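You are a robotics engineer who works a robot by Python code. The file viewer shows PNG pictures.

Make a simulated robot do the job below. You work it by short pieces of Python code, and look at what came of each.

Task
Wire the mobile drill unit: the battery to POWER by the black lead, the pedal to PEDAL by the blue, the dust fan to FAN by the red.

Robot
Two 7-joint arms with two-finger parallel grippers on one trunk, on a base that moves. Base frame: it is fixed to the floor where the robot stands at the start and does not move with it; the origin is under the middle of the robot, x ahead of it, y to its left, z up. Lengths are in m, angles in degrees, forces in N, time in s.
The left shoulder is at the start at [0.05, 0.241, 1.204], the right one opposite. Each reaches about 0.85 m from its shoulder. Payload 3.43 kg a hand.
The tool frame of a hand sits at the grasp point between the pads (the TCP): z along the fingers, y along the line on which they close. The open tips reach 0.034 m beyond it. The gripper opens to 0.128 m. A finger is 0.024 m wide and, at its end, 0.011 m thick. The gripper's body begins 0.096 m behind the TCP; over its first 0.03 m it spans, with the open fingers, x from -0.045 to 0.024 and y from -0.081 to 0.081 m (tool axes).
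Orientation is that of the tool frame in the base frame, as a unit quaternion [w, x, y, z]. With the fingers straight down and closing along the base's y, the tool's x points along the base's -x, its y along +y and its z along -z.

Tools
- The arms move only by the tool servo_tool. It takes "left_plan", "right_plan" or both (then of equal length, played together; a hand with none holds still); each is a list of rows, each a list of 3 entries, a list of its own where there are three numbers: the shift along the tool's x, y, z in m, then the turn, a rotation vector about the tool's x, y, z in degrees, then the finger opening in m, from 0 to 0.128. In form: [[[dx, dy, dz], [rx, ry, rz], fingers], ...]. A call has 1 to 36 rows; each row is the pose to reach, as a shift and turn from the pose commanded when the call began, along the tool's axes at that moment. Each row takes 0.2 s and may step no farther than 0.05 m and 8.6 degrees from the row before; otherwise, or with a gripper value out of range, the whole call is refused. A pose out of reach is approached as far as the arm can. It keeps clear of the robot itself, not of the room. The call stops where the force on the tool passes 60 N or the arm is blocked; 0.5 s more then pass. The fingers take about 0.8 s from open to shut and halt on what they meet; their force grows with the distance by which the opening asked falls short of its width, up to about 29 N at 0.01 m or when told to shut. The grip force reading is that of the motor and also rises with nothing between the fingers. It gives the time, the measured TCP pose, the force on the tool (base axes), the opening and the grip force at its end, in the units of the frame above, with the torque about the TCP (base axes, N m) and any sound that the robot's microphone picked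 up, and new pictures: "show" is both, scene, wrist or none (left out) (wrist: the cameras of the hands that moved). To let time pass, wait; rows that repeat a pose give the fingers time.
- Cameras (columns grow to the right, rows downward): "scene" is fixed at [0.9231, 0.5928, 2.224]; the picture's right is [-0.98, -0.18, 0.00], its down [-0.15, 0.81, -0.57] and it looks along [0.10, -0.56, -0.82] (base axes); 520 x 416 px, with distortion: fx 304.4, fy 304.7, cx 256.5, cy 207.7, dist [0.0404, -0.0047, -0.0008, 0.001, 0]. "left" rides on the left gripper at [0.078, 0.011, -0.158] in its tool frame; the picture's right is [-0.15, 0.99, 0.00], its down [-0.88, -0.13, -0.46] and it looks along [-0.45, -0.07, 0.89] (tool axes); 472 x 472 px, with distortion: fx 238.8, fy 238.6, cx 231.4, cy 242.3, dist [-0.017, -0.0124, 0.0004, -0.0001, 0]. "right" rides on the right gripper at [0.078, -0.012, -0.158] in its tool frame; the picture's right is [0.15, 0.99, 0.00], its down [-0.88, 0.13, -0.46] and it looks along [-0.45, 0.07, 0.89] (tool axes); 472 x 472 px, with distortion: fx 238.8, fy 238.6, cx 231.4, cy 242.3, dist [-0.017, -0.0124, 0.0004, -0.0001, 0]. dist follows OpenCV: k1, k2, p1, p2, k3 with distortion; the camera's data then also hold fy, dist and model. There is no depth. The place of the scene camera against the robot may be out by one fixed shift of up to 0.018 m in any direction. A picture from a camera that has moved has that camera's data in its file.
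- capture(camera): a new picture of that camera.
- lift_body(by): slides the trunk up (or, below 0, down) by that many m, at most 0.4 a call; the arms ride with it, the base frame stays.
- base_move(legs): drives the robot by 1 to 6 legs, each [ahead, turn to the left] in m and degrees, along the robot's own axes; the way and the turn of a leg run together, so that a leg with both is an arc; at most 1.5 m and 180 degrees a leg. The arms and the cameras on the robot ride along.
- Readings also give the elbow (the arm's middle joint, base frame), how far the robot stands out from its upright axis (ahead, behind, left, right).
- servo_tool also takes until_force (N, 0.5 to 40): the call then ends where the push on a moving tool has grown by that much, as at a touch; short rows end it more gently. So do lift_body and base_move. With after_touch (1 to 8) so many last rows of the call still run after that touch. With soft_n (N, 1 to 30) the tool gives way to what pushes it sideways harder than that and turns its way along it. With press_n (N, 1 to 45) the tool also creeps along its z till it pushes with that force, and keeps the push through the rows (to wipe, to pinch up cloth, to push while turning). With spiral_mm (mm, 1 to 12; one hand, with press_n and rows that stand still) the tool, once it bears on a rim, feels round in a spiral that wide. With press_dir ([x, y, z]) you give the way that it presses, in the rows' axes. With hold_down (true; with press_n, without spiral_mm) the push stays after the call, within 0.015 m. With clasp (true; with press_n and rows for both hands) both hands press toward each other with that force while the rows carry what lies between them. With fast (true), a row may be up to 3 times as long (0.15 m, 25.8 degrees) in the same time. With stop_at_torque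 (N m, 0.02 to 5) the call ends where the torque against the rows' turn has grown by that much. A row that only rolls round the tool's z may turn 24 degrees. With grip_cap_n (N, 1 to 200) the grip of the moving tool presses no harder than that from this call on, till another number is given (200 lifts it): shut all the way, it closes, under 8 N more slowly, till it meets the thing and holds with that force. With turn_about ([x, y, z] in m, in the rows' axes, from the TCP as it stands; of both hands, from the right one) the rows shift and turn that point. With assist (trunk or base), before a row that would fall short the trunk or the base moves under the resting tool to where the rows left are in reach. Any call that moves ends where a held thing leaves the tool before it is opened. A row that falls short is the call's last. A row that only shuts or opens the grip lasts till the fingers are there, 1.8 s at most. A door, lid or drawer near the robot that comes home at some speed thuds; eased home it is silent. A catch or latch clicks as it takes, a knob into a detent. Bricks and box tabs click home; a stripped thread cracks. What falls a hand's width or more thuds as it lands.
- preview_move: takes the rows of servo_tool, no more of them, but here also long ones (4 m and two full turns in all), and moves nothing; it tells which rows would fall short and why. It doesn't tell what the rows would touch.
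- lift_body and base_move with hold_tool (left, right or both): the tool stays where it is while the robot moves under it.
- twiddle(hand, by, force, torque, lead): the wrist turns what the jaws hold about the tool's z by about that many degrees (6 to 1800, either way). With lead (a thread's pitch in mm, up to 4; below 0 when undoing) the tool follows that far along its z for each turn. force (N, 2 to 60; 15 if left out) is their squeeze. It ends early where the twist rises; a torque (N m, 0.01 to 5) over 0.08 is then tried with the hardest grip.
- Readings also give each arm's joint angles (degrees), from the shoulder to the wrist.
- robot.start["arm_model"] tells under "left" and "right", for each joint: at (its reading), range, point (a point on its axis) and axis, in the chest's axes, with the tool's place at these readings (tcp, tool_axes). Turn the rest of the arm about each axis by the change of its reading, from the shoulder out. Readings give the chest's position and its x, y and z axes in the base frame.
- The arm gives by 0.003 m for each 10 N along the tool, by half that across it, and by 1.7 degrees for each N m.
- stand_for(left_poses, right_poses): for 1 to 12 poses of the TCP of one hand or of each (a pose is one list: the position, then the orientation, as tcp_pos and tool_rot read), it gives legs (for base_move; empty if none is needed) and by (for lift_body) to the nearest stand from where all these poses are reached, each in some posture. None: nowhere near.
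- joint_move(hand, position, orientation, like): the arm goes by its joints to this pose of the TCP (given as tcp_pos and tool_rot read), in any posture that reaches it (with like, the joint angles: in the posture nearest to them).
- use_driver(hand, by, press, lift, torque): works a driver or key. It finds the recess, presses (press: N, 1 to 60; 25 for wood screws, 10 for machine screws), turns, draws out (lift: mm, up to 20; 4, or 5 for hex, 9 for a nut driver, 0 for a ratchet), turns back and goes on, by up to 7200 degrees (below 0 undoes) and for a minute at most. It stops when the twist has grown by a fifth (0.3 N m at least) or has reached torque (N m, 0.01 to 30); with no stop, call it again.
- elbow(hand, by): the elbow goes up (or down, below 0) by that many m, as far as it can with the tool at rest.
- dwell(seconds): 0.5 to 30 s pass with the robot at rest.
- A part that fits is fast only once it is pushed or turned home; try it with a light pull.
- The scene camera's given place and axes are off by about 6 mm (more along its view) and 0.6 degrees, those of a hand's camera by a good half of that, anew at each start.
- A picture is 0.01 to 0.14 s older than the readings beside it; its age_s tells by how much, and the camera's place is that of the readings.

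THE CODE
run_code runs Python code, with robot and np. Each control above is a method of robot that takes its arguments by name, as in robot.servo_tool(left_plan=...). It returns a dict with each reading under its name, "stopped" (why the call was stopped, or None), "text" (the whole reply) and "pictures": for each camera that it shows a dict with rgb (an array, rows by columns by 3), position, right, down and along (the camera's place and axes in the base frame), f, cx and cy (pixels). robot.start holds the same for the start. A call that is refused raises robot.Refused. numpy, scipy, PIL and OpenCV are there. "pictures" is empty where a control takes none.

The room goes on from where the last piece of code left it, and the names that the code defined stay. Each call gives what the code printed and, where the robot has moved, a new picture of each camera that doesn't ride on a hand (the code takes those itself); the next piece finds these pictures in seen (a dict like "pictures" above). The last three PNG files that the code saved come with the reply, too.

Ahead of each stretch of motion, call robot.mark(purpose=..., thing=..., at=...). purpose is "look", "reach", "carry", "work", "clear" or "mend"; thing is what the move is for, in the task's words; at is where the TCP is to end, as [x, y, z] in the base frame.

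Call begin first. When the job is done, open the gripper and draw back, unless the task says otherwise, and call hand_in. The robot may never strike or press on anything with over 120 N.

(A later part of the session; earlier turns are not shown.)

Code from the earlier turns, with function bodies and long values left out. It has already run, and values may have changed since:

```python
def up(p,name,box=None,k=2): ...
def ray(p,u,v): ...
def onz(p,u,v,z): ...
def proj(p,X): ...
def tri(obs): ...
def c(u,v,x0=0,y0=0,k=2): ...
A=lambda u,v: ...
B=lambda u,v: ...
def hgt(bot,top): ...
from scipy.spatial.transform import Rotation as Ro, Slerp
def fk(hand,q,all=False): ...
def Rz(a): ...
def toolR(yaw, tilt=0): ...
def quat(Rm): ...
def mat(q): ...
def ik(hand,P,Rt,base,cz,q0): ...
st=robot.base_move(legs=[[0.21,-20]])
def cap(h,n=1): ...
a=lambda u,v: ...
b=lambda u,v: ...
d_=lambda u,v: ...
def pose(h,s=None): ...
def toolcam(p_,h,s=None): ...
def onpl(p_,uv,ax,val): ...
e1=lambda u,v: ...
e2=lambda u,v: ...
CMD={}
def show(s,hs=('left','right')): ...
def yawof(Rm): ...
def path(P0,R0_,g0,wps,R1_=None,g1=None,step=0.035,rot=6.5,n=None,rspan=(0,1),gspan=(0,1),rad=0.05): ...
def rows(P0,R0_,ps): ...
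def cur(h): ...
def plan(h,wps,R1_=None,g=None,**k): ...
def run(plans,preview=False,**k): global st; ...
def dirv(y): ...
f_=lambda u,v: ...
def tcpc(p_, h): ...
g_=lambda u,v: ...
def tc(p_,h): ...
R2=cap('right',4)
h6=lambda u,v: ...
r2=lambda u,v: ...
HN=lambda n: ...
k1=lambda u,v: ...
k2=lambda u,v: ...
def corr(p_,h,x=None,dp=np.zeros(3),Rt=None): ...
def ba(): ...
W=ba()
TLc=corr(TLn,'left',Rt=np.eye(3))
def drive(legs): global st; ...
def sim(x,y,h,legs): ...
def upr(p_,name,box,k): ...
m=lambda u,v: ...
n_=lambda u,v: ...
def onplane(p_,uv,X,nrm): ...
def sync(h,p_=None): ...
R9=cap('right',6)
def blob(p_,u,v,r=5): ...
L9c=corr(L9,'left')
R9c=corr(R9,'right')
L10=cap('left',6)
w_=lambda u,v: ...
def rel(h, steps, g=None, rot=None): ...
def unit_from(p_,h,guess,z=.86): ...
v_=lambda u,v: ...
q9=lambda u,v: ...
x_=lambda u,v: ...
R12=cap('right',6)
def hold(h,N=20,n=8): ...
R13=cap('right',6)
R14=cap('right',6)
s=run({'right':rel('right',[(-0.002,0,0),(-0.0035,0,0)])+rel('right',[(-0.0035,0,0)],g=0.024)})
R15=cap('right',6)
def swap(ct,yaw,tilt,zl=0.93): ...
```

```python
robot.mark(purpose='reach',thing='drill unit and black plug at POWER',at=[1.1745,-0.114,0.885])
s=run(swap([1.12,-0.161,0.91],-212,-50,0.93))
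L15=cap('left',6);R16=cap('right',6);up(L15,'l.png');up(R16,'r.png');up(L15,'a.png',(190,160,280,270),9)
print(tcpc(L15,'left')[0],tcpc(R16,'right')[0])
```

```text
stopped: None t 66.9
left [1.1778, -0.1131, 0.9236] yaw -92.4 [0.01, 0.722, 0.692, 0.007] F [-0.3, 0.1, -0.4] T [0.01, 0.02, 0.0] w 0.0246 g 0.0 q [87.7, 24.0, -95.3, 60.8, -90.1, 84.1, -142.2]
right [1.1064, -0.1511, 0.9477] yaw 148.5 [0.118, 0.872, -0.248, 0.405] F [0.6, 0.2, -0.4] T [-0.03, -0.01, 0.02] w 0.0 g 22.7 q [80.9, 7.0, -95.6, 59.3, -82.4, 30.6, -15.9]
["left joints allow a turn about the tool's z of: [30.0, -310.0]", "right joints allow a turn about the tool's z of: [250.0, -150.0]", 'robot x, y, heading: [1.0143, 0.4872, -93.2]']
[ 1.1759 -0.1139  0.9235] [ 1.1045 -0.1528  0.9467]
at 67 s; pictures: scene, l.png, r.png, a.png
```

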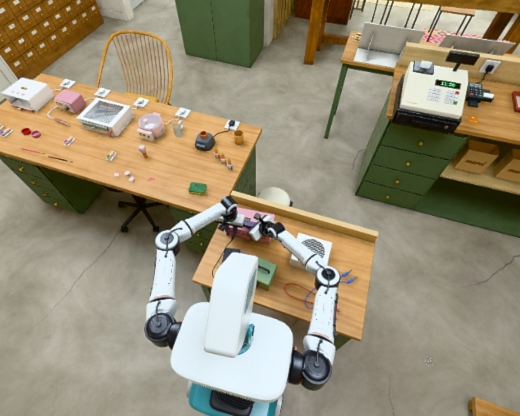

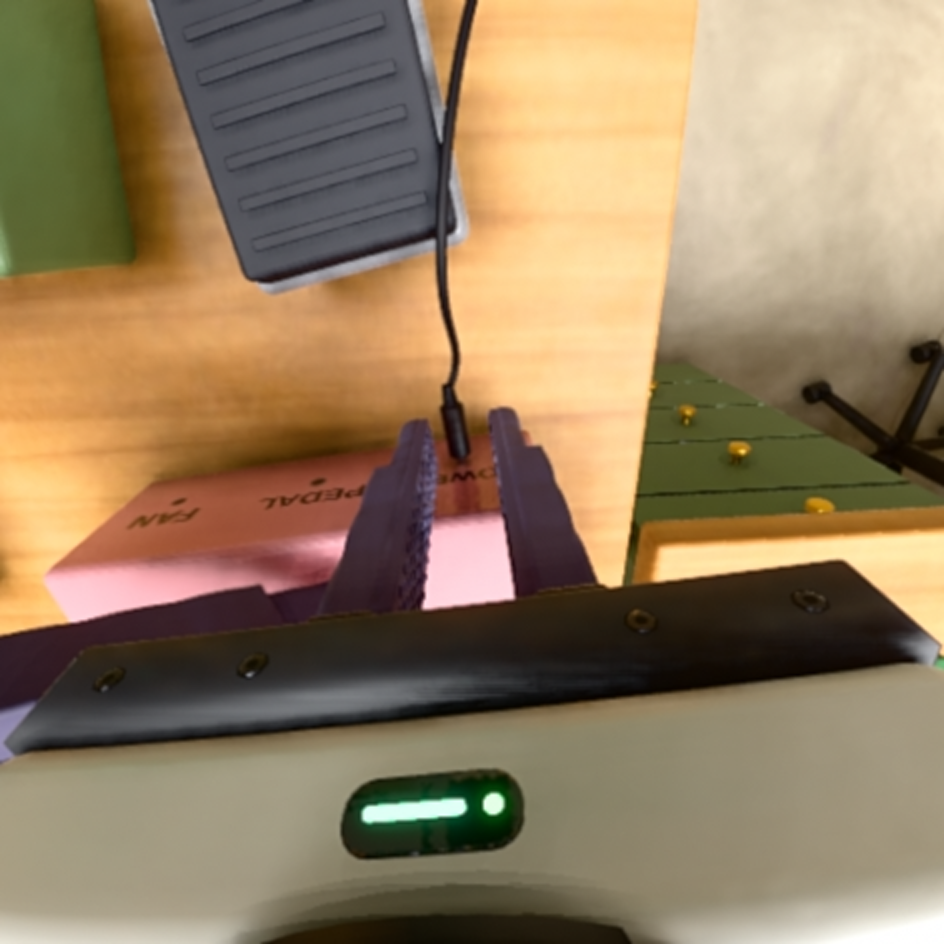

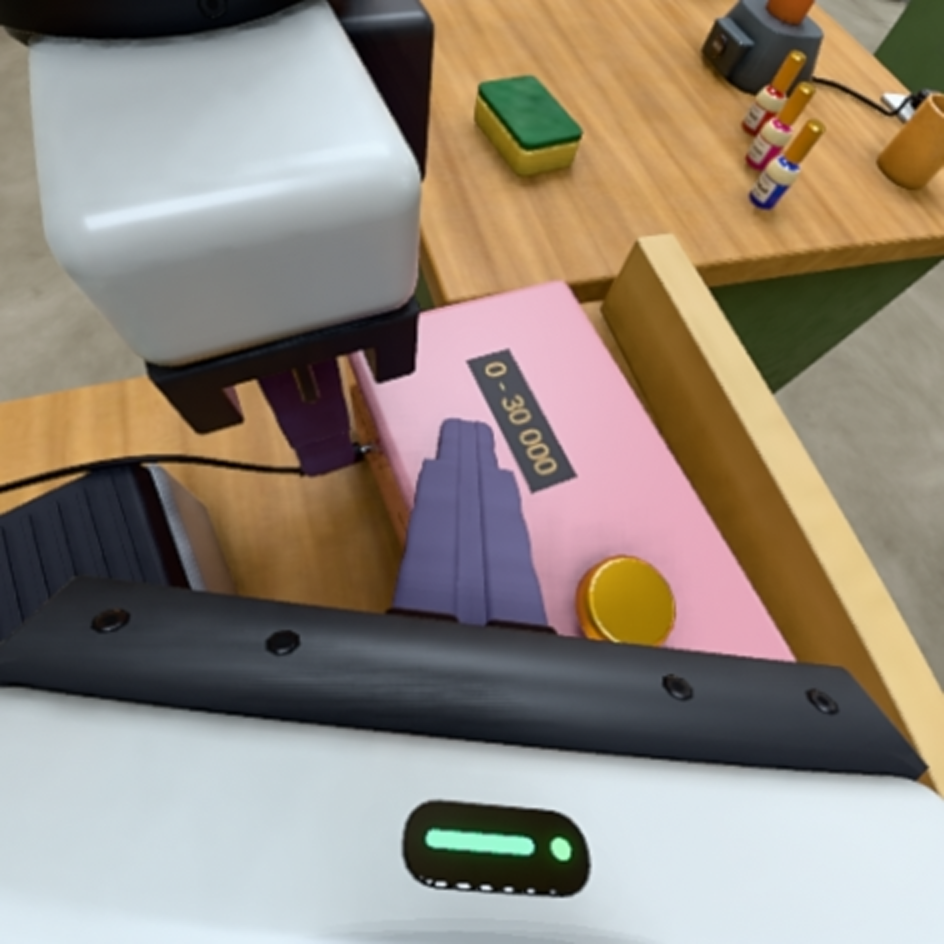

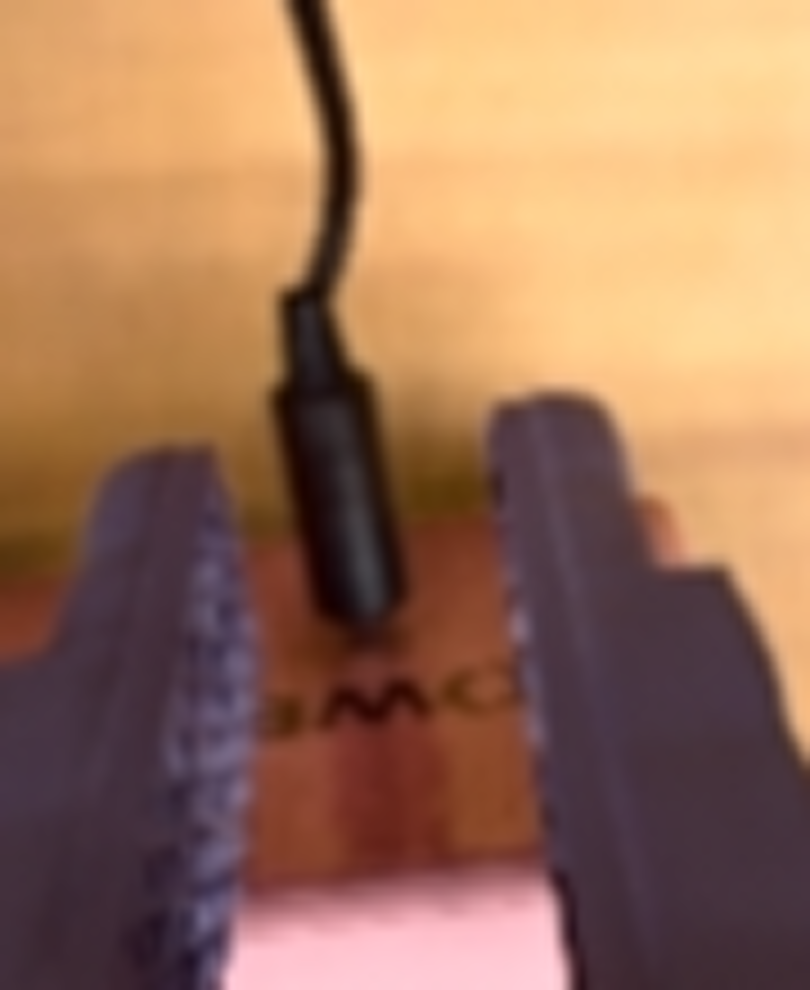

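```python
robot.mark(purpose='work',thing='drill unit, held down',at=[1.104,-0.152,0.941])
s=hold('right')
L15=cap('left',6);L15c=corr(L15,'left')
z_=lambda u,v:c(u,v,190,160,9)
up(L15,'a.png',(190,160,280,270),9)
print([onz(L15c,*z_(*q),.8598) for q in[(362,605),(322,385),(303,293)]])
print(unit_from(L15,'left',[[1.0238,-0.1296,.86],[1.0982,-0.1331,.86]]),tcpc(L15,'left')[0])
```

```text
stopped: None t 68.7
right [1.1073, -0.1537, 0.9455] yaw 148.5 [0.123, 0.865, -0.246, 0.42] F [-0.9, 0.5, 19.1] T [-0.19, -0.35, 0.01] w 0.0 g 22.1 q [79.3, 7.1, -94.7, 58.6, -81.9, 28.6, -18.0]
["right joints allow a turn about the tool's z of: [260.0, -150.0]", 'robot x, y, heading: [1.0143, 0.4872, -93.2]']
[array([ 1.1732, -0.1314,  0.8598]), array([ 1.174 , -0.1056,  0.8598]), array([ 1.1741, -0.0955,  0.8598])]
[array([ 1.0253, -0.129 ,  0.86  ]), array([ 1.0996, -0.1327,  0.86  ])] [ 1.1767 -0.1116  0.9235]
at 69 s; pictures: scene, a.png
```

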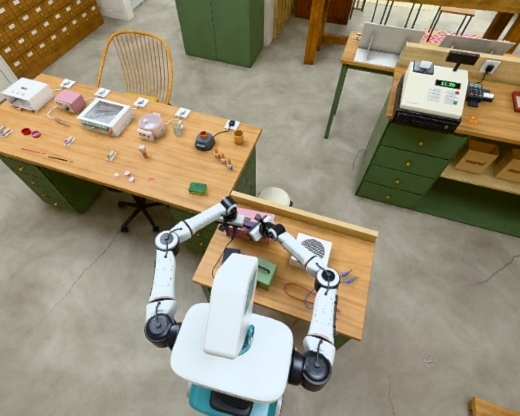

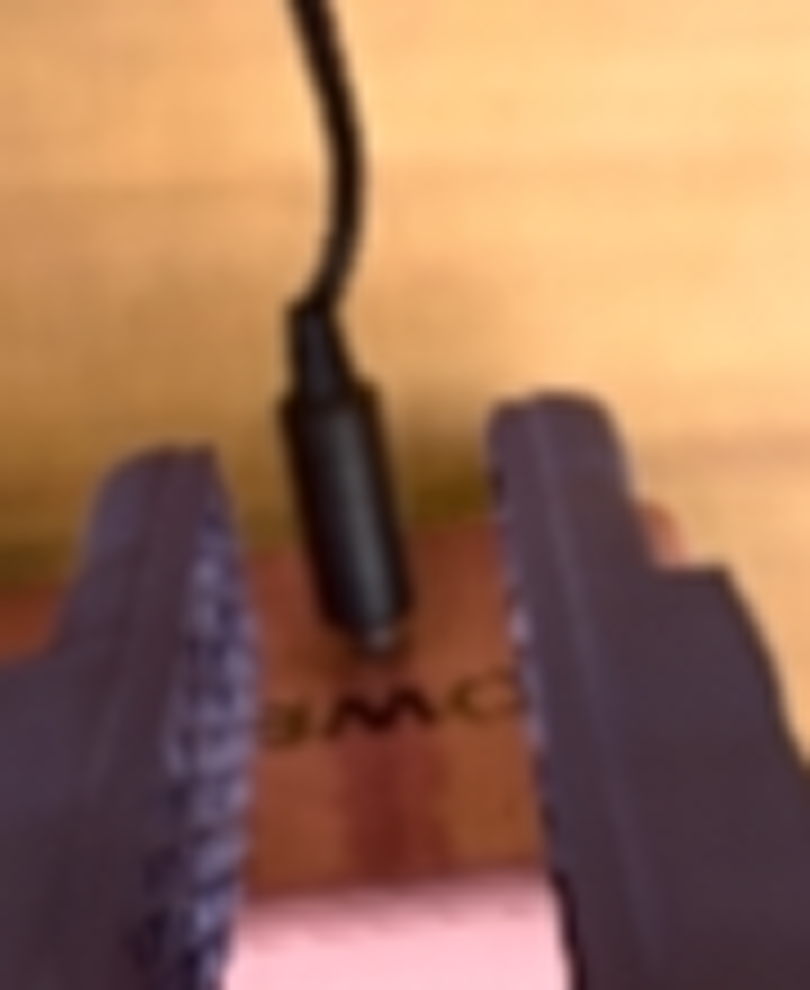

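```python
robot.mark(purpose='reach',thing='black plug at POWER',at=[1.1747,-0.1145,0.886])
sync('left',L15)
s=run({'left':plan('left',[[1.1747,-0.1142,0.886]],toolR(-92.5),step=0.012)})
L16=cap('left',6);up(L16,'a.png',(200,190,270,280),12);print(tcpc(L16,'left')[0],s['right_wrist_force'])
```

```text
stopped: None t 70.6
left [1.1766, -0.1143, 0.8848] yaw -92.3 [-0.001, 0.721, 0.693, 0.003] F [0.1, 0.5, -0.5] T [-0.01, 0.0, 0.02] w 0.0246 g 0.1 q [83.6, 22.4, -95.6, 56.5, -90.4, 80.5, -144.8]
["left joints allow a turn about the tool's z of: [20.0, -310.0]", 'robot x, y, heading: [1.0143, 0.4872, -93.2]']
[ 1.1752 -0.1156  0.8837] [0.9, 0.4, 19.1]
at 71 s; pictures: scene, a.png
```

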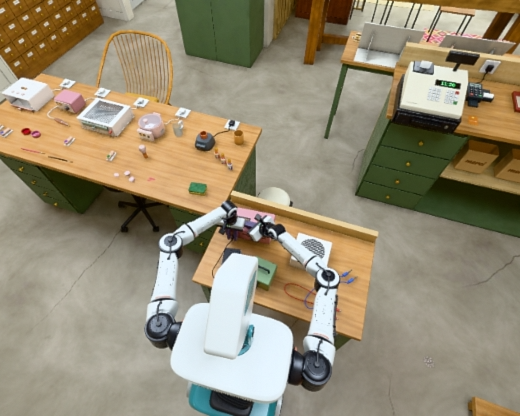

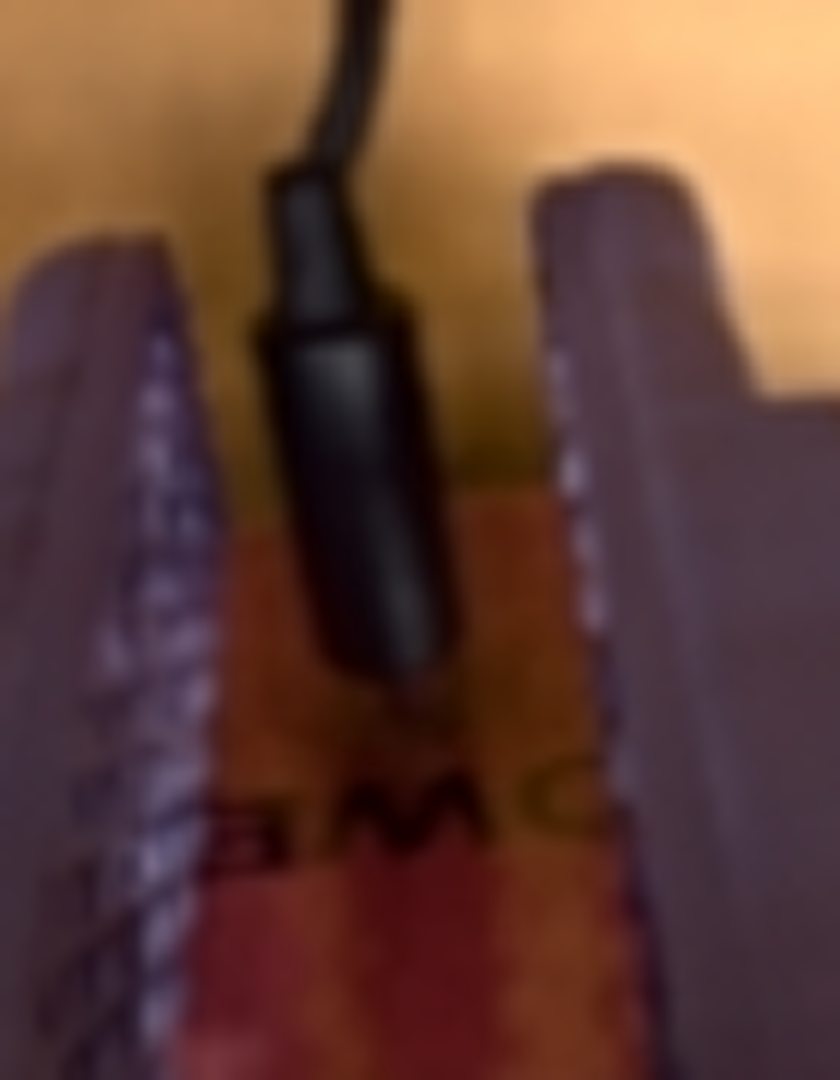

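```python
y_=lambda u,v:c(u,v,200,190,12)
q=[onpl(TLc,y_(*q),2,.024) for q in[(393,655),(335,318)]];print(q)
dy=(q[0][1]+q[1][1])/2
robot.mark(purpose='work',thing='black plug into POWER',at=[1.174,-0.12,0.885])
s=run({'left':rel('left',[(0,dy,0)])+rel('left',[(0,dy,0)],g=0.0)})
F=np.array(s['left_wrist_force'])
s=run({'left':rel('left',[(f,0.0,0.0) for f in np.arange(0.0015,0.0125,0.0015)])},until_force=18)
L17=cap('left',6);R17=cap('right',6);up(L17,'l.png');up(R17,'r.png',(140,180,230,270),9);print(tcpc(L17,'left')[0],s['right_wrist_force'])
f1,p1=unit_from(L17,'left',[[1.0238,-0.1296,.86],[1.0982,-0.1331,.86]]);P,Rt=tcpc(L17,'left');print(f1,p1,Rt.T@(2*p1-f1-P))
```

```text
[array([-0.0186, -0.0016,  0.024 ]), array([ 0.0072, -0.0017,  0.024 ])]
stopped: None t 71.9
left [1.1744, -0.1142, 0.8847] yaw -92.6 [0.001, 0.723, 0.691, 0.003] F [3.9, 1.5, 1.5] T [-0.04, -0.1, 0.1] w 0.0106 g 29.1 q [83.6, 22.2, -95.6, 56.5, -90.6, 80.5, -144.9]
["left joints allow a turn about the tool's z of: [20.0, -310.0]", 'robot x, y, heading: [1.0144, 0.4872, -93.2]']
stopped: None t 73.8
left [1.1738, -0.1245, 0.8856] yaw -92.3 [-0.003, 0.721, 0.693, 0.007] F [4.2, 8.9, 1.8] T [0.2, -0.09, 0.11] w 0.0107 g 28.9 q [83.4, 19.6, -95.3, 50.9, -89.9, 81.3, -147.7]
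["left joints allow a turn about the tool's z of: [20.0, -320.0]", 'robot x, y, heading: [1.0144, 0.4872, -93.2]']
[ 1.1746 -0.1249  0.8842] [-0.2, -1.0, 19.3]
code28:7: RuntimeWarning: invalid value encountered in scalar divide
  yy,xx=np.mgrid[-r:r+1,-r:r+1]; return (u0+(w*xx).sum()/w.sum(),v0+(w*yy).sum()/w.sum())
[ 1.0248 -0.1324  0.86  ] [nan nan nan] [nan nan nan]
at 74 s; pictures: scene, l.png, r.png
```

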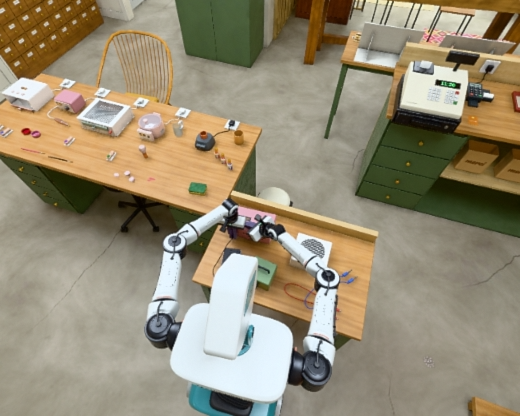

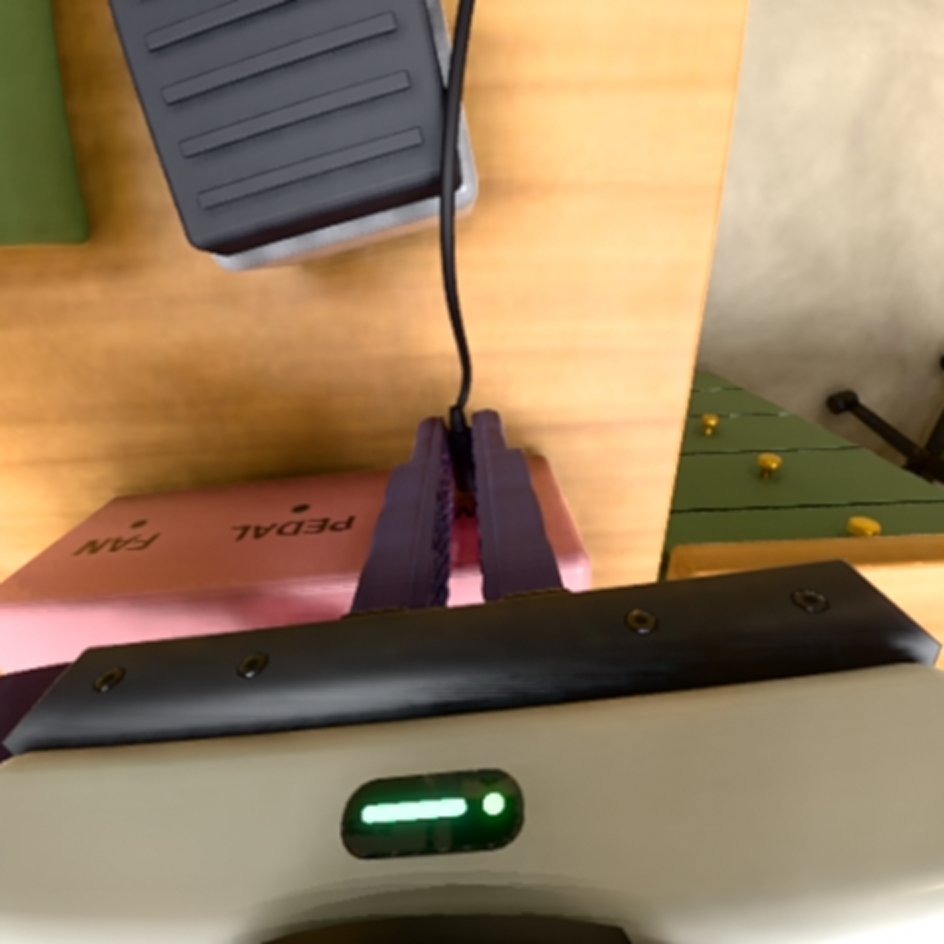

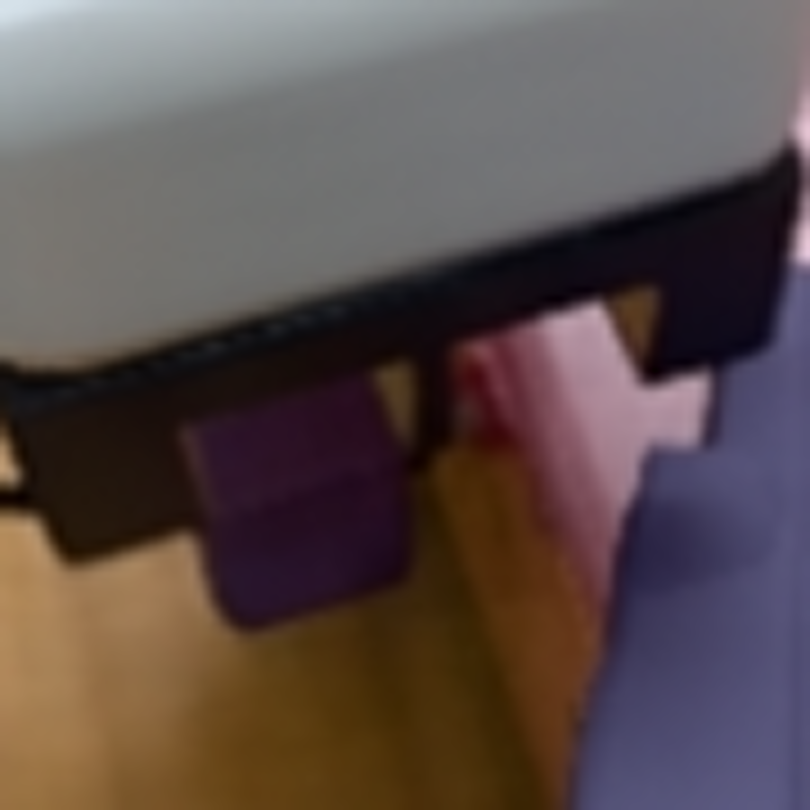

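```python
print(s['text'])
L17c=corr(L17,'left');P,Rt=tcpc(L17,'left')
f1,p1=onz(L17c,*blob(L17,*c(138,524),4),.86),onz(L17c,*blob(L17,*c(300,509),4),.86);print(f1,p1,Rt.T@(2*p1-f1-P))
print(tcpc(R17,'right')[0]);up(R17,'r.png');up(L17,'a.png',(200,190,270,280),12)
```

```text
clock: 73.8
left_tcp_pos: [1.1738, -0.1245, 0.8856]
left_tool_rot: [-0.003, 0.721, 0.693, 0.007]
left_wrist_force: [4.2, 8.9, 1.8]
left_wrist_torque: [0.2, -0.09, 0.11]
left_gripper_width: 0.0107
left_finger_force: 28.9
left_joint angles: [83.4, 19.6, -95.3, 50.9, -89.9, 81.3, -147.7]
left_elbow: [1.3262, 0.126, 1.1706]
right_tcp_pos: [1.108, -0.1531, 0.9457]
right_tool_rot: [0.123, 0.865, -0.246, 0.42]
right_wrist_force: [-0.2, -1.0, 19.3]
right_still pressing with: 20
right_wrist_torque: [-0.2, -0.3, -0.03]
right_gripper_width: 0.0
right_finger_force: 22.1
right_joint angles: [79.3, 7.1, -94.8, 58.8, -82.1, 28.4, -17.8]
right_elbow: [0.7389, 0.1495, 1.1462]
left joints allow a turn about the tool's z of: [20.0, -320.0]
trunk travel left (down, up): [-0.377, 0.024]
robot x, y, heading: [1.0144, 0.4872, -93.2]
stands out: [0.664, 0.28, 0.39, 0.325]
chest position: [1.0189, 0.4927, 1.2075]
chest axes: [[-0.0542, -0.9985, 0.0029], [0.9985, -0.0542, 0.0003], [-0.0001, 0.003, 1.0]]
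[ 1.0263 -0.1323  0.86  ] [ 1.1002 -0.1385  0.86  ] [-0.0202  0.0003  0.0239]
[ 1.1057 -0.1534  0.9442]
at 74 s; pictures: r.png, a.png
```

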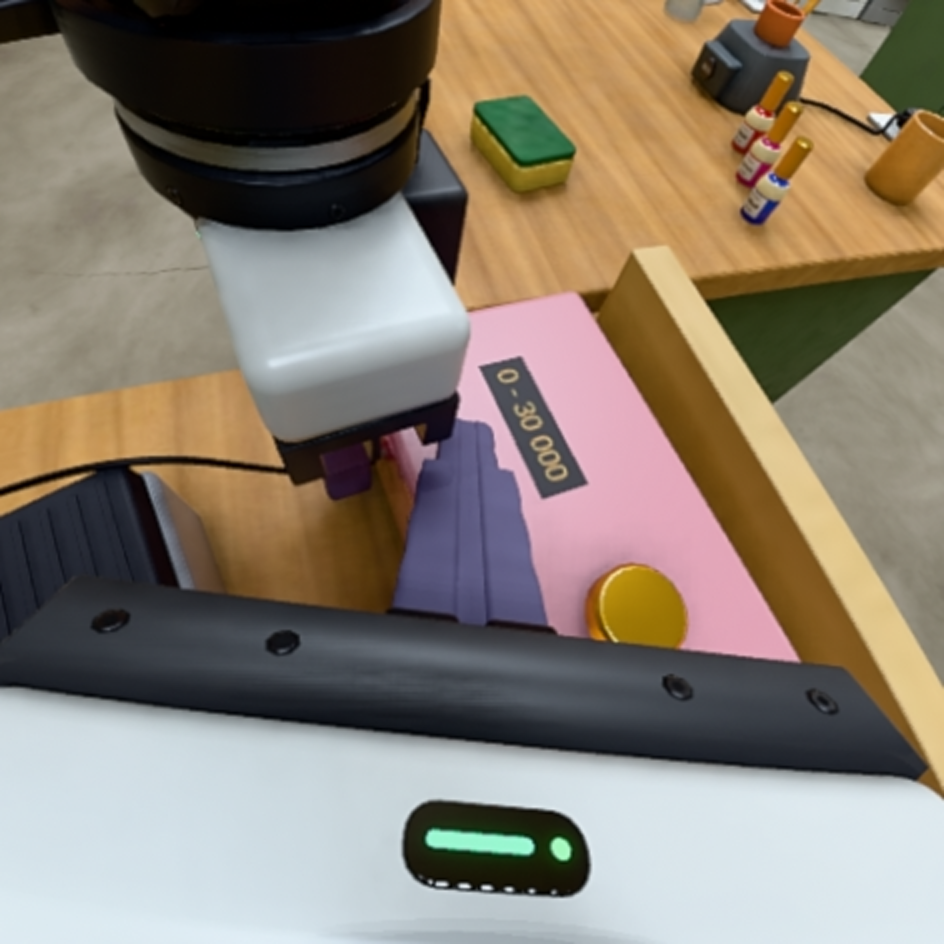

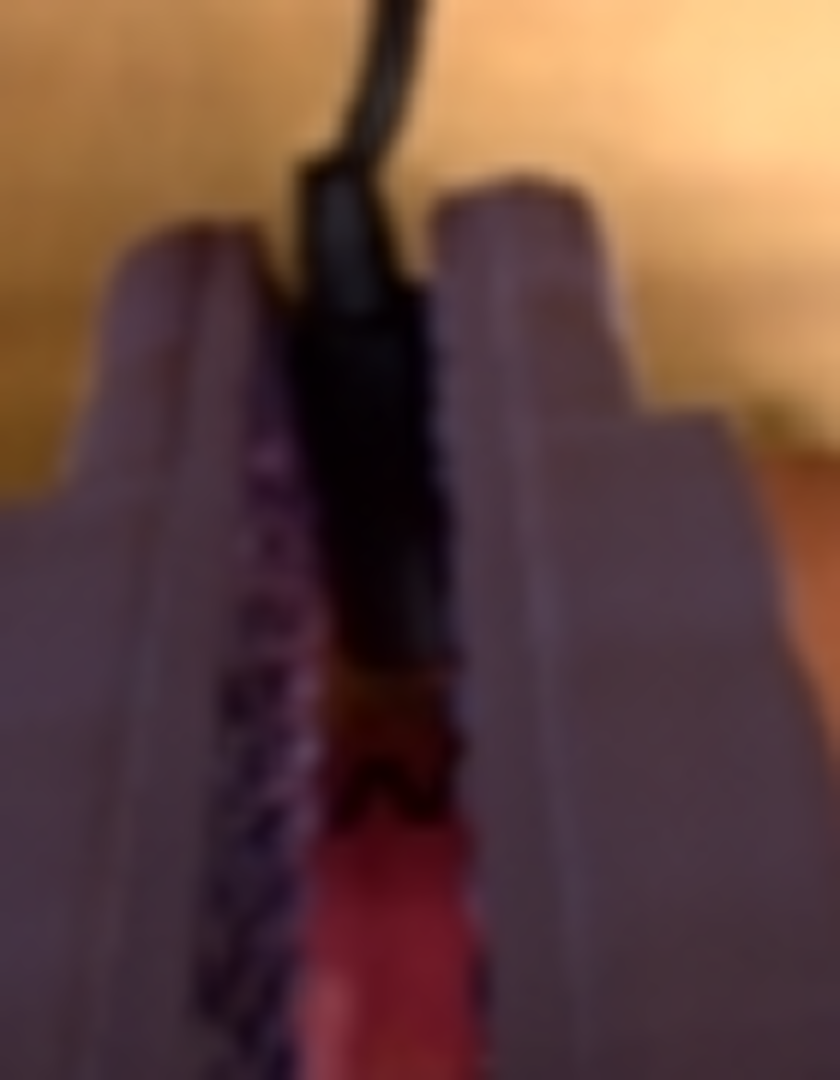

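```python
robot.mark(purpose='work',thing='drill unit, held down',at=[1.106,-0.153,0.944])
s=hold('right',N=38,n=6)
print(s['left_wrist_force'],s['left_wrist_torque'],s['left_tcp_pos'],s['chest position'])
def unit_left(guess):
    p_=cap('left',6); f1,p1=unit_from(p_,'left',guess); P,Rt=tcpc(p_,'left'); print('FAN',f1,'PED',p1,'POWER in tool',Rt.T@(2*p1-f1-P),'tcp',P); return p_,f1,p1
L18,f1,p1=unit_left([f1,p1])
```

```text
stopped: None t 75.2
right [1.1087, -0.1536, 0.9446] yaw 148.8 [0.129, 0.859, -0.244, 0.432] F [-1.2, 1.3, 35.9] T [-0.34, -0.59, 0.02] w 0.0 g 22.4 q [78.1, 7.2, -94.1, 58.4, -82.0, 26.8, -19.3]
["right joints allow a turn about the tool's z of: [260.0, -150.0]", 'robot x, y, heading: [1.0144, 0.4872, -93.2]']
[5.5, 5.1, -0.8] [0.18, -0.12, 0.12] [1.1737, -0.1244, 0.8855] [1.0182, 0.4933, 1.2058]
FAN [ 1.0244 -0.1319  0.86  ] PED [ 1.099  -0.1382  0.86  ] POWER in tool [-0.0207  0.0009  0.025 ] tcp [ 1.1735 -0.1239  0.8851]
at 75 s; pictures: scene
```

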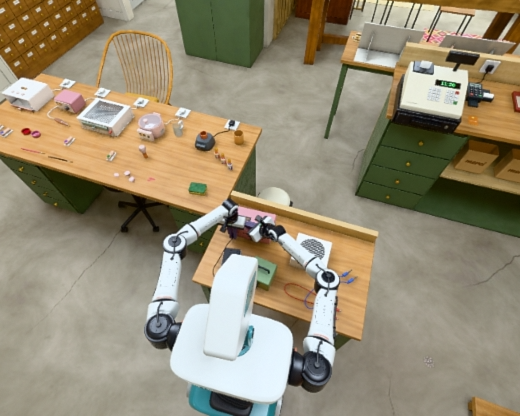

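```python
robot.mark(purpose='work',thing='black plug into POWER',at=[1.175,-0.128,0.885])
sync('left',L18);P0,Rc=cur('left')
Rn=Rz(-2)@Rc
s=run({'left':rel('left',[(0.001,0.0012,0)],rot=Rz(-1)@Rc)+rel('left',[(f,0.002,0) for f in(0.0025,0.0045,0.0065,0.008)],rot=Rn)},until_force=18)
print(s['right_wrist_force'])
up(L18,'a.png',(200,190,270,280),12)
L19=cap('left',6);up(L19,'l.png')
```

```text
stopped: None t 76.6
left [1.1745, -0.1292, 0.885] yaw -94.4 [-0.006, 0.734, 0.68, 0.009] F [2.6, 12.6, -0.4] T [0.31, -0.03, 0.01] w 0.0107 g 28.8 q [83.1, 17.7, -95.0, 46.5, -89.4, 81.7, -152.3]
["left joints allow a turn about the tool's z of: [20.0, -320.0]", 'robot x, y, heading: [1.0143, 0.4872, -93.2]', 'heard: snap']
[0.0, -0.8, 36.7]
at 77 s; pictures: scene, a.png, l.png
```

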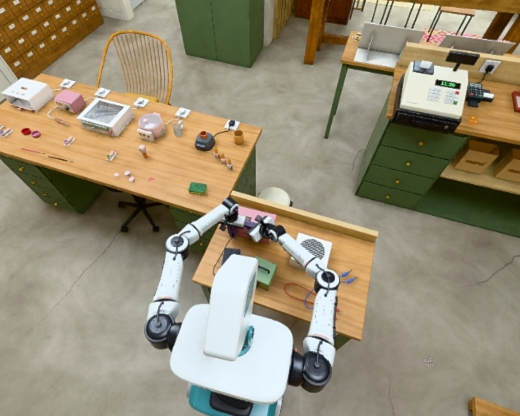

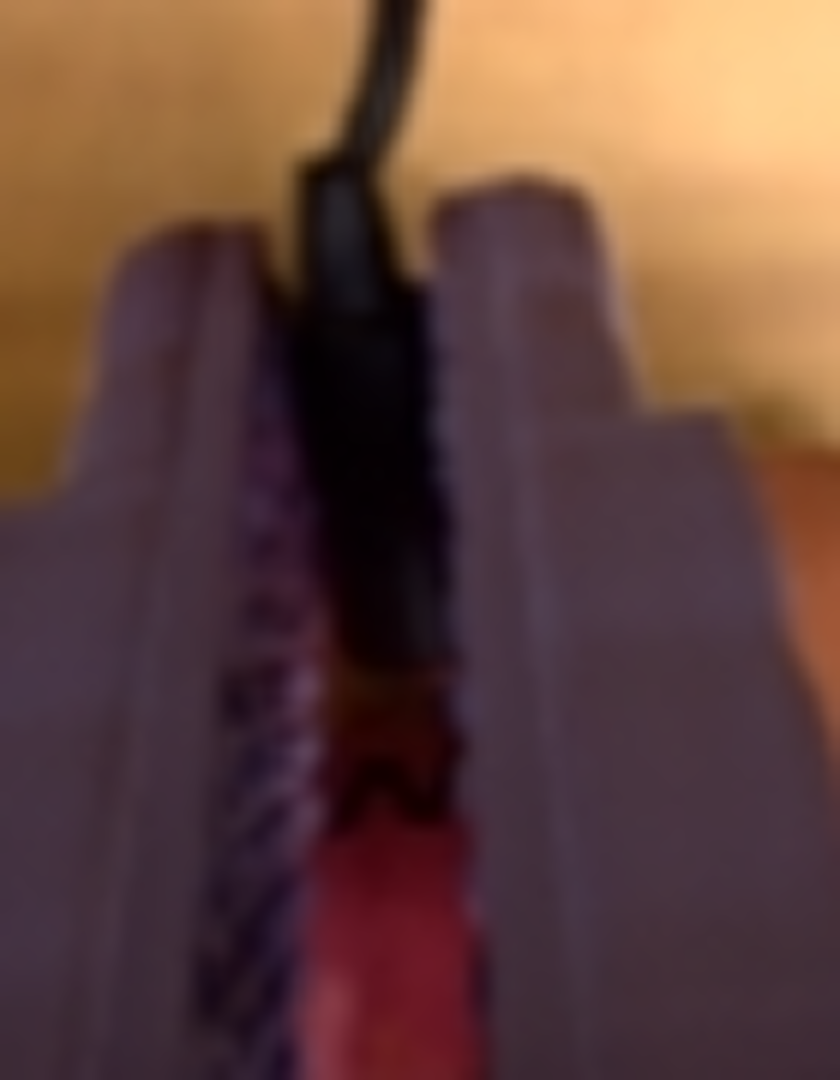

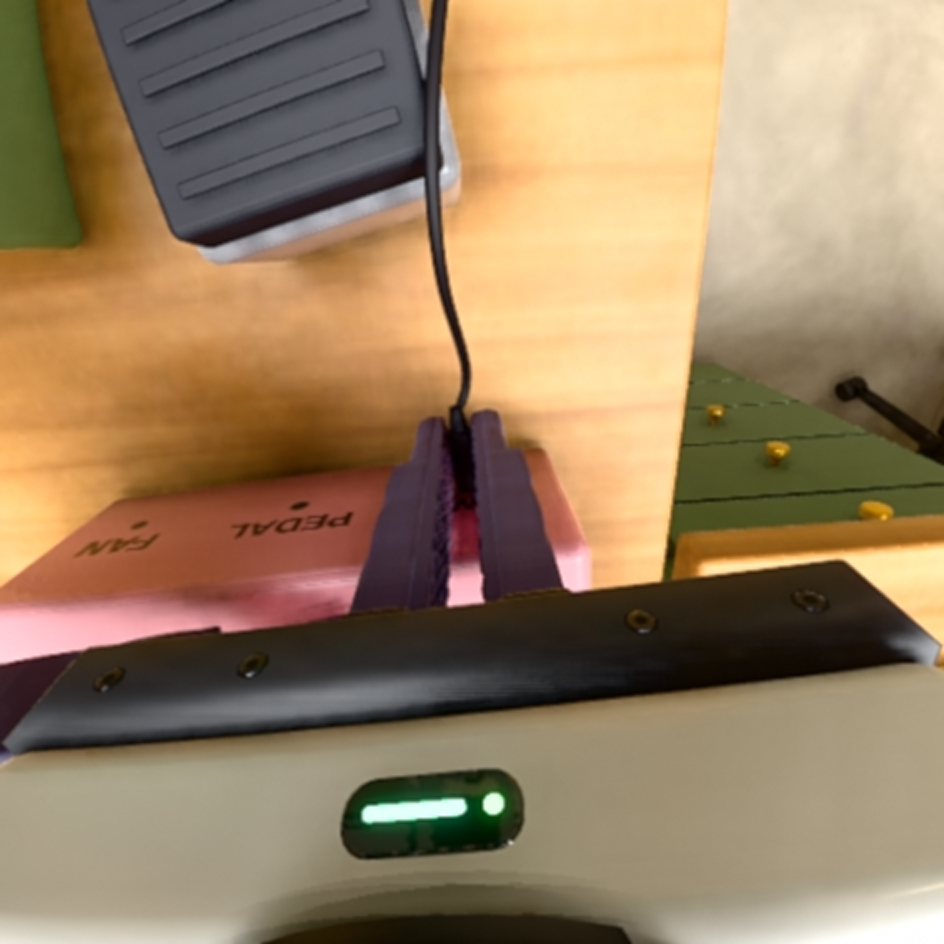

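```python
robot.mark(purpose='clear',thing='black plug at POWER',at=[1.175,-0.122,1.0])
sync('left',L19)
s=run({'left':rel('left',[(-0.002,0,0),(-0.0035,0,0)])+rel('left',[(-0.0035,0,0)],g=0.024)})
L20,f1,p1=unit_left([[1.025,-0.133,.86],[1.1,-0.14,.86]]);up(L20,'a.png',(200,190,270,280),12);up(L20,'l.png')
R13c=corr(R13,'right');up(R13,'r.png',(310,225,455,330),7)
print(tri([(R9c,*blob(R9,*c(651,505),3)),(corr(R12,'right'),*blob(R12,*c(763,528),4))]))
for pc,p_,uv in[(R9c,R9,c(651,505)),(corr(R12,'right'),R12,c(763,528))]: print(onz(pc,*blob(p_,*uv,3),.86))
L20c=corr(L20,'left')
```

```text
stopped: None t 78.1
left [1.175, -0.1303, 0.8849] yaw -94.5 [-0.001, 0.734, 0.679, 0.001] F [0.7, -0.1, 0.1] T [0.02, -0.03, -0.01] w 0.0242 g 0.0 q [83.1, 18.4, -94.9, 47.7, -89.8, 80.6, -151.8]
["left joints allow a turn about the tool's z of: [20.0, -320.0]", 'robot x, y, heading: [1.0143, 0.4872, -93.2]']
FAN [ 1.0262 -0.1317  0.86  ] PED [ 1.1003 -0.1386  0.86  ] POWER in tool [-0.0137  0.0001  0.0241] tcp [ 1.1753 -0.132   0.8842]
(array([1.148 , 0.0781, 0.86  ]), [0.0001, 0.0001])
[1.148  0.0782 0.86  ]
[1.1482 0.0785 0.86  ]
at 78 s; pictures: scene, a.png, l.png, r.png
```

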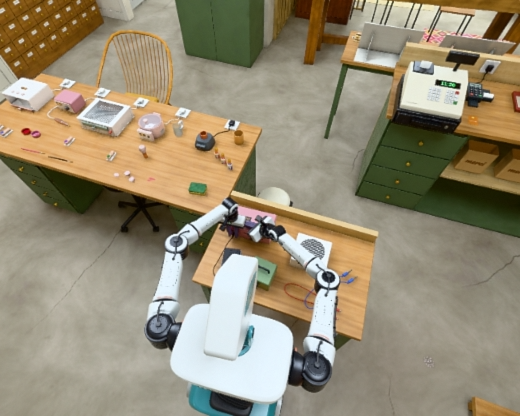

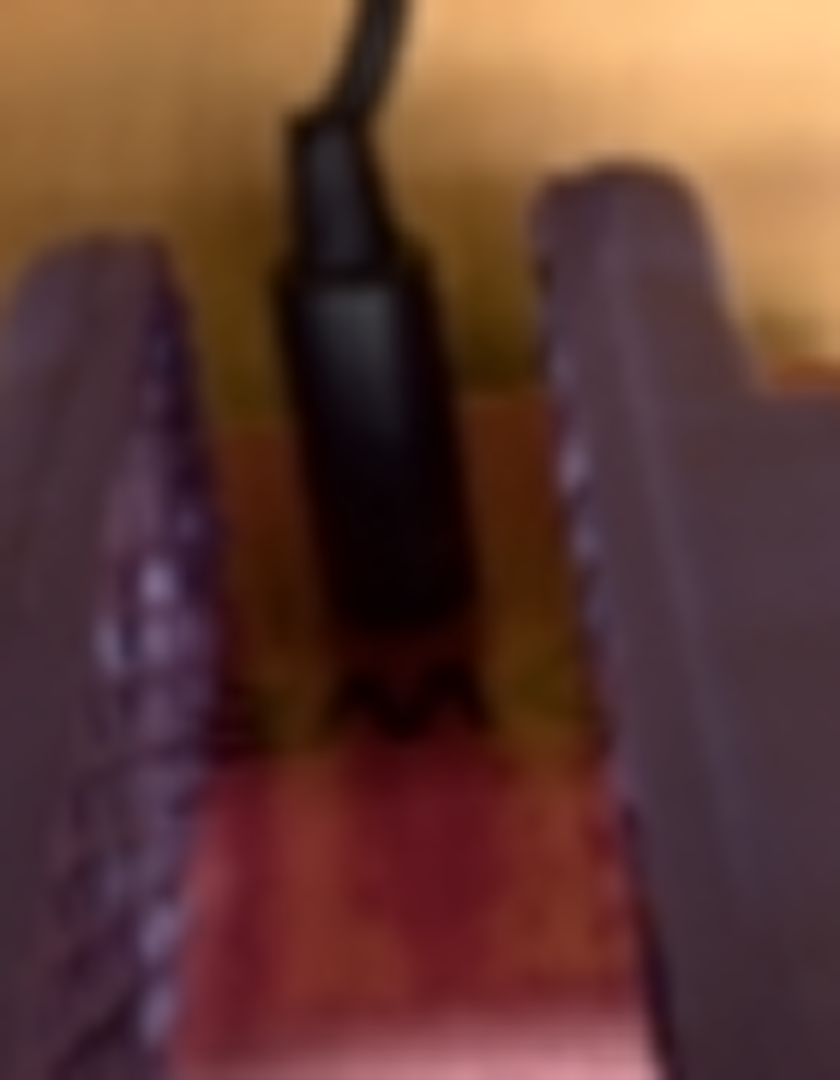

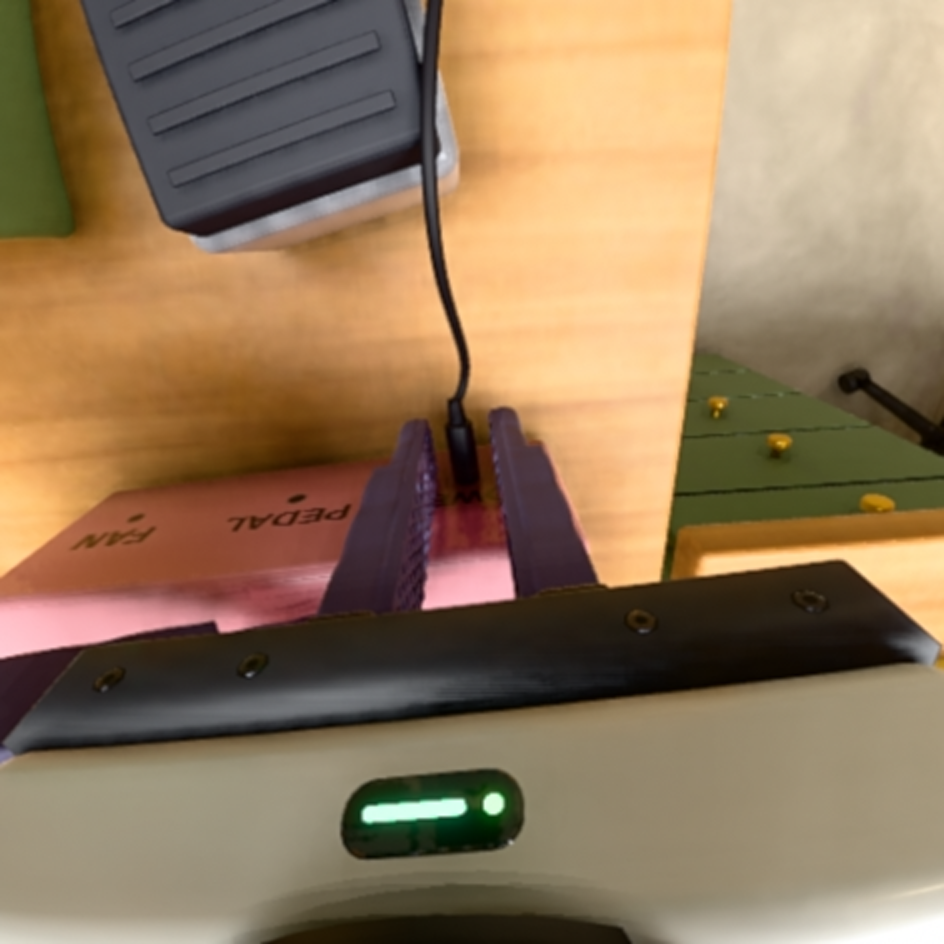

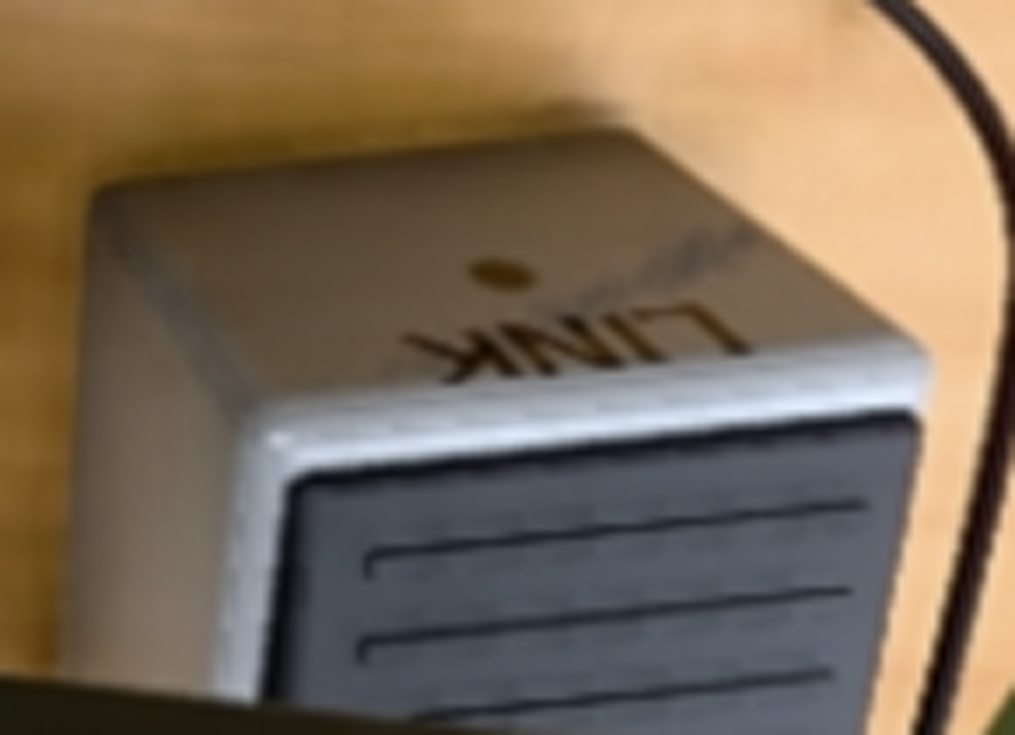

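```python
j_=lambda u,v:c(u,v,310,225,7)
A_=[onz(R13c,*j_(*q),.823) for q in[(130,179),(590,130)]];print(A_,np.degrees(np.arctan2(*(A_[1]-A_[0])[1::-1])))
A_=[onz(R13c,*j_(*q),.892) for q in[(370,553),(865,503),(360,640),(850,592)]];print(A_,np.degrees(np.arctan2(*(A_[1]-A_[0])[1::-1])))
print('rear bottom',[onz(L20c,*c(*q),.823) for q in[(290,246),(455,187)]])
print('rear top',[onz(L20c,*c(*q),.882) for q in[(215,250),(452,168)]])
L10c=corr(L10,'left')
print('plate',tri([(L20c,*c(166,224)),(L9c,*c(336,349))]),tri([(L20c,*c(207,250)),(corr(L15,'left'),*c(268,293))]))
up(L20,'a.png',(70,50,250,140),6)
for k in('b1','b2'): print(k,W[k])
R2c=corr(R2,'right')
print([onz(R2c,*r2(*q),.8278) for q in[(238,360),(363,608),(465,800),(497,872)]],[onz(R2c,*r2(*q),.8278) for q in[(530,95),(655,348),(757,555)]])
```

```text
[array([1.1136, 0.0744, 0.823 ]), array([1.1826, 0.0774, 0.823 ])] 2.4630907051544217
[array([1.1189, 0.0605, 0.892 ]), array([1.1778, 0.0628, 0.892 ]), array([1.1201, 0.0467, 0.892 ]), array([1.1803, 0.0487, 0.892 ])] 2.1575616166922162
rear bottom [array([ 1.1231, -0.0436,  0.823 ]), array([ 1.1938, -0.0387,  0.823 ])]
rear top [array([ 1.1194, -0.0433,  0.882 ]), array([ 1.1938, -0.0395,  0.882 ])]
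plate (array([ 1.1163, -0.0366,  0.8991]), [0.0011, 0.0011]) (array([ 1.1097, -0.0411,  0.8663]), [0.0002, 0.0002])
b1 [ 0.6001 -0.0376  0.8278]
b2 [ 0.5746 -0.0094  0.8275]
[array([ 0.5692, -0.0651,  0.8278]), array([ 0.5917, -0.0461,  0.8278]), array([ 0.6102, -0.0294,  0.8278]), array([ 0.6174, -0.0236,  0.8278])] [array([ 0.5435, -0.0371,  0.8278]), array([ 0.566 , -0.0181,  0.8278]), array([ 0.585 , -0.001 ,  0.8278])]
at 78 s; pictures: a.png
```

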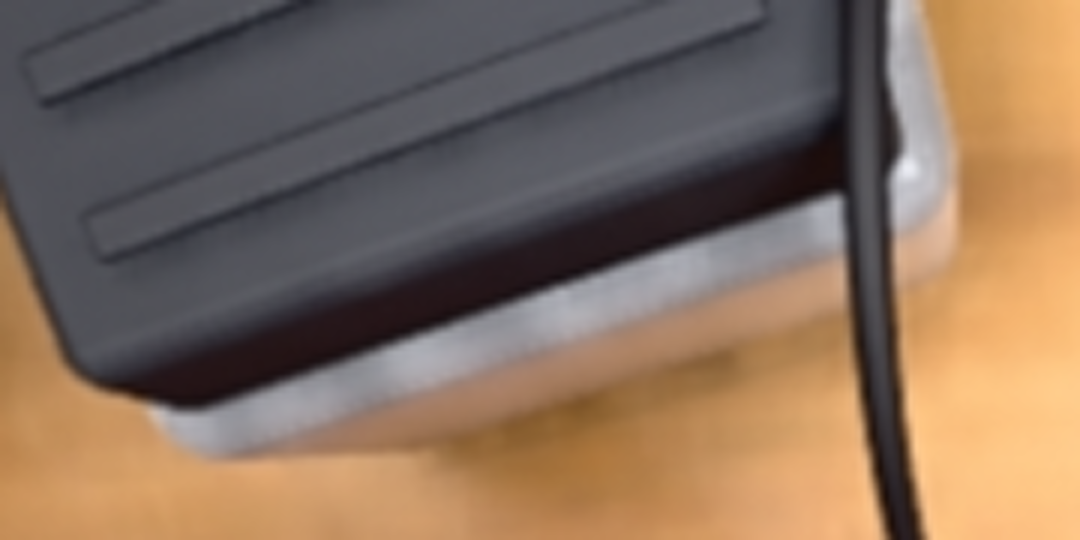

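```python
sync('left',L20)
CMD['right']=(np.array([1.1045,-0.1528,0.935]),mat([0.118,0.872,-0.248,0.405]))
yb=-139.0; Sb=np.array([0.5917,-0.0461,0.8278]); Pg=Sb-0.017*dirv(yb)
robot.mark(purpose='reach',thing='blue lead',at=[Pg[0],Pg[1],0.856])
P0,Rc=cur('right')
pr=plan('right',[P0+[-0.03,0.02,0.075],[0.68,-0.03,1.01],[Pg[0],Pg[1],0.975],[Pg[0],Pg[1],0.925]],toolR(yb),0.034,rspan=(.08,.9),gspan=(.3,.7),step=0.04)
P0,Rc=cur('left')
pl=plan('left',[P0+[0.0,0.006,0.095],[1.154,-0.061,0.985],[1.154,-0.061,0.93]],toolR(2.7),0.0,rspan=(.25,.9),gspan=(.35,.6),n=len(pr)-2,rad=0.03,rot=7.5)
pl=[(P0,Rc,0.024)]*2+pl
print(len(pl),len(pr))
try: run({'left':pl,'right':pr},preview=True)
except Exception as e: print(e)
print(max(np.degrees(np.linalg.norm(Ro.from_matrix(a_[1]@b_[1].T).as_rotvec())) for a_,b_ in zip(pl,pl[1:])))
```

```text
20 20
20 every row is in reach
9.706118264726953
at 78 s; pictures: scene
```

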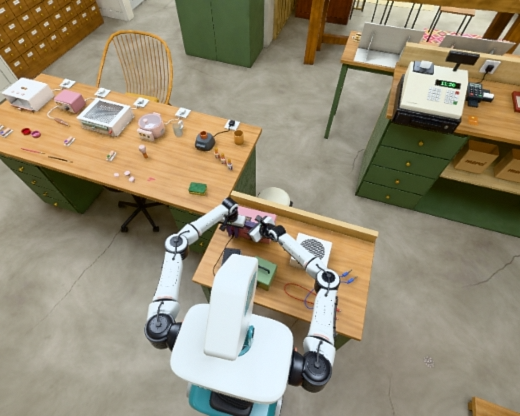

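```python
P0,Rc=cur('left')
pl=[(P0,Rc,0.024)]+plan('left',[P0+[0.0,0.007,0.095],[1.154,-0.061,0.985],[1.154,-0.061,0.93]],toolR(2.7),0.0,rspan=(.31,.97),gspan=(.35,.6),n=23,rad=0.03)
print(max(np.degrees(np.linalg.norm(Ro.from_matrix(a_[1]@b_[1].T).as_rotvec())) for a_,b_ in zip(pl,pl[1:])))
s=run({'left':pl,'right':pr})
L21=cap('left',6);R18=cap('right',6);up(L21,'l.png');up(R18,'r.png');up(R18,'a.png',(190,150,280,260),9)
print(tcpc(L21,'left')[0],tcpc(R18,'right')[0])
```

```text
7.480816588626279
stopped: None t 84.0
left [1.1547, -0.0607, 0.9323] yaw 2.7 [0.001, -0.024, 1.0, 0.002] F [-0.3, -0.2, 0.1] T [0.0, 0.0, 0.04] w 0.0 g 20.5 q [85.9, 29.2, -94.3, 77.1, -91.9, 83.4, -36.0]
right [0.6062, -0.0333, 0.9029] yaw -138.7 [-0.001, 0.936, 0.353, 0.003] F [1.1, -0.4, 0.0] T [-0.03, -0.01, 0.03] w 0.0346 g 0.0 q [83.6, 49.9, -96.3, 69.6, -89.5, 78.3, -114.6]
["left joints allow a turn about the tool's z of: [130.0, -210.0]", "right joints allow a turn about the tool's z of: [280.0, -50.0]", 'robot x, y, heading: [1.0143, 0.4872, -93.2]']
[ 1.1553 -0.062   0.9319] [ 0.606  -0.0351  0.9033]
at 84 s; pictures: scene, l.png, r.png, a.png
```

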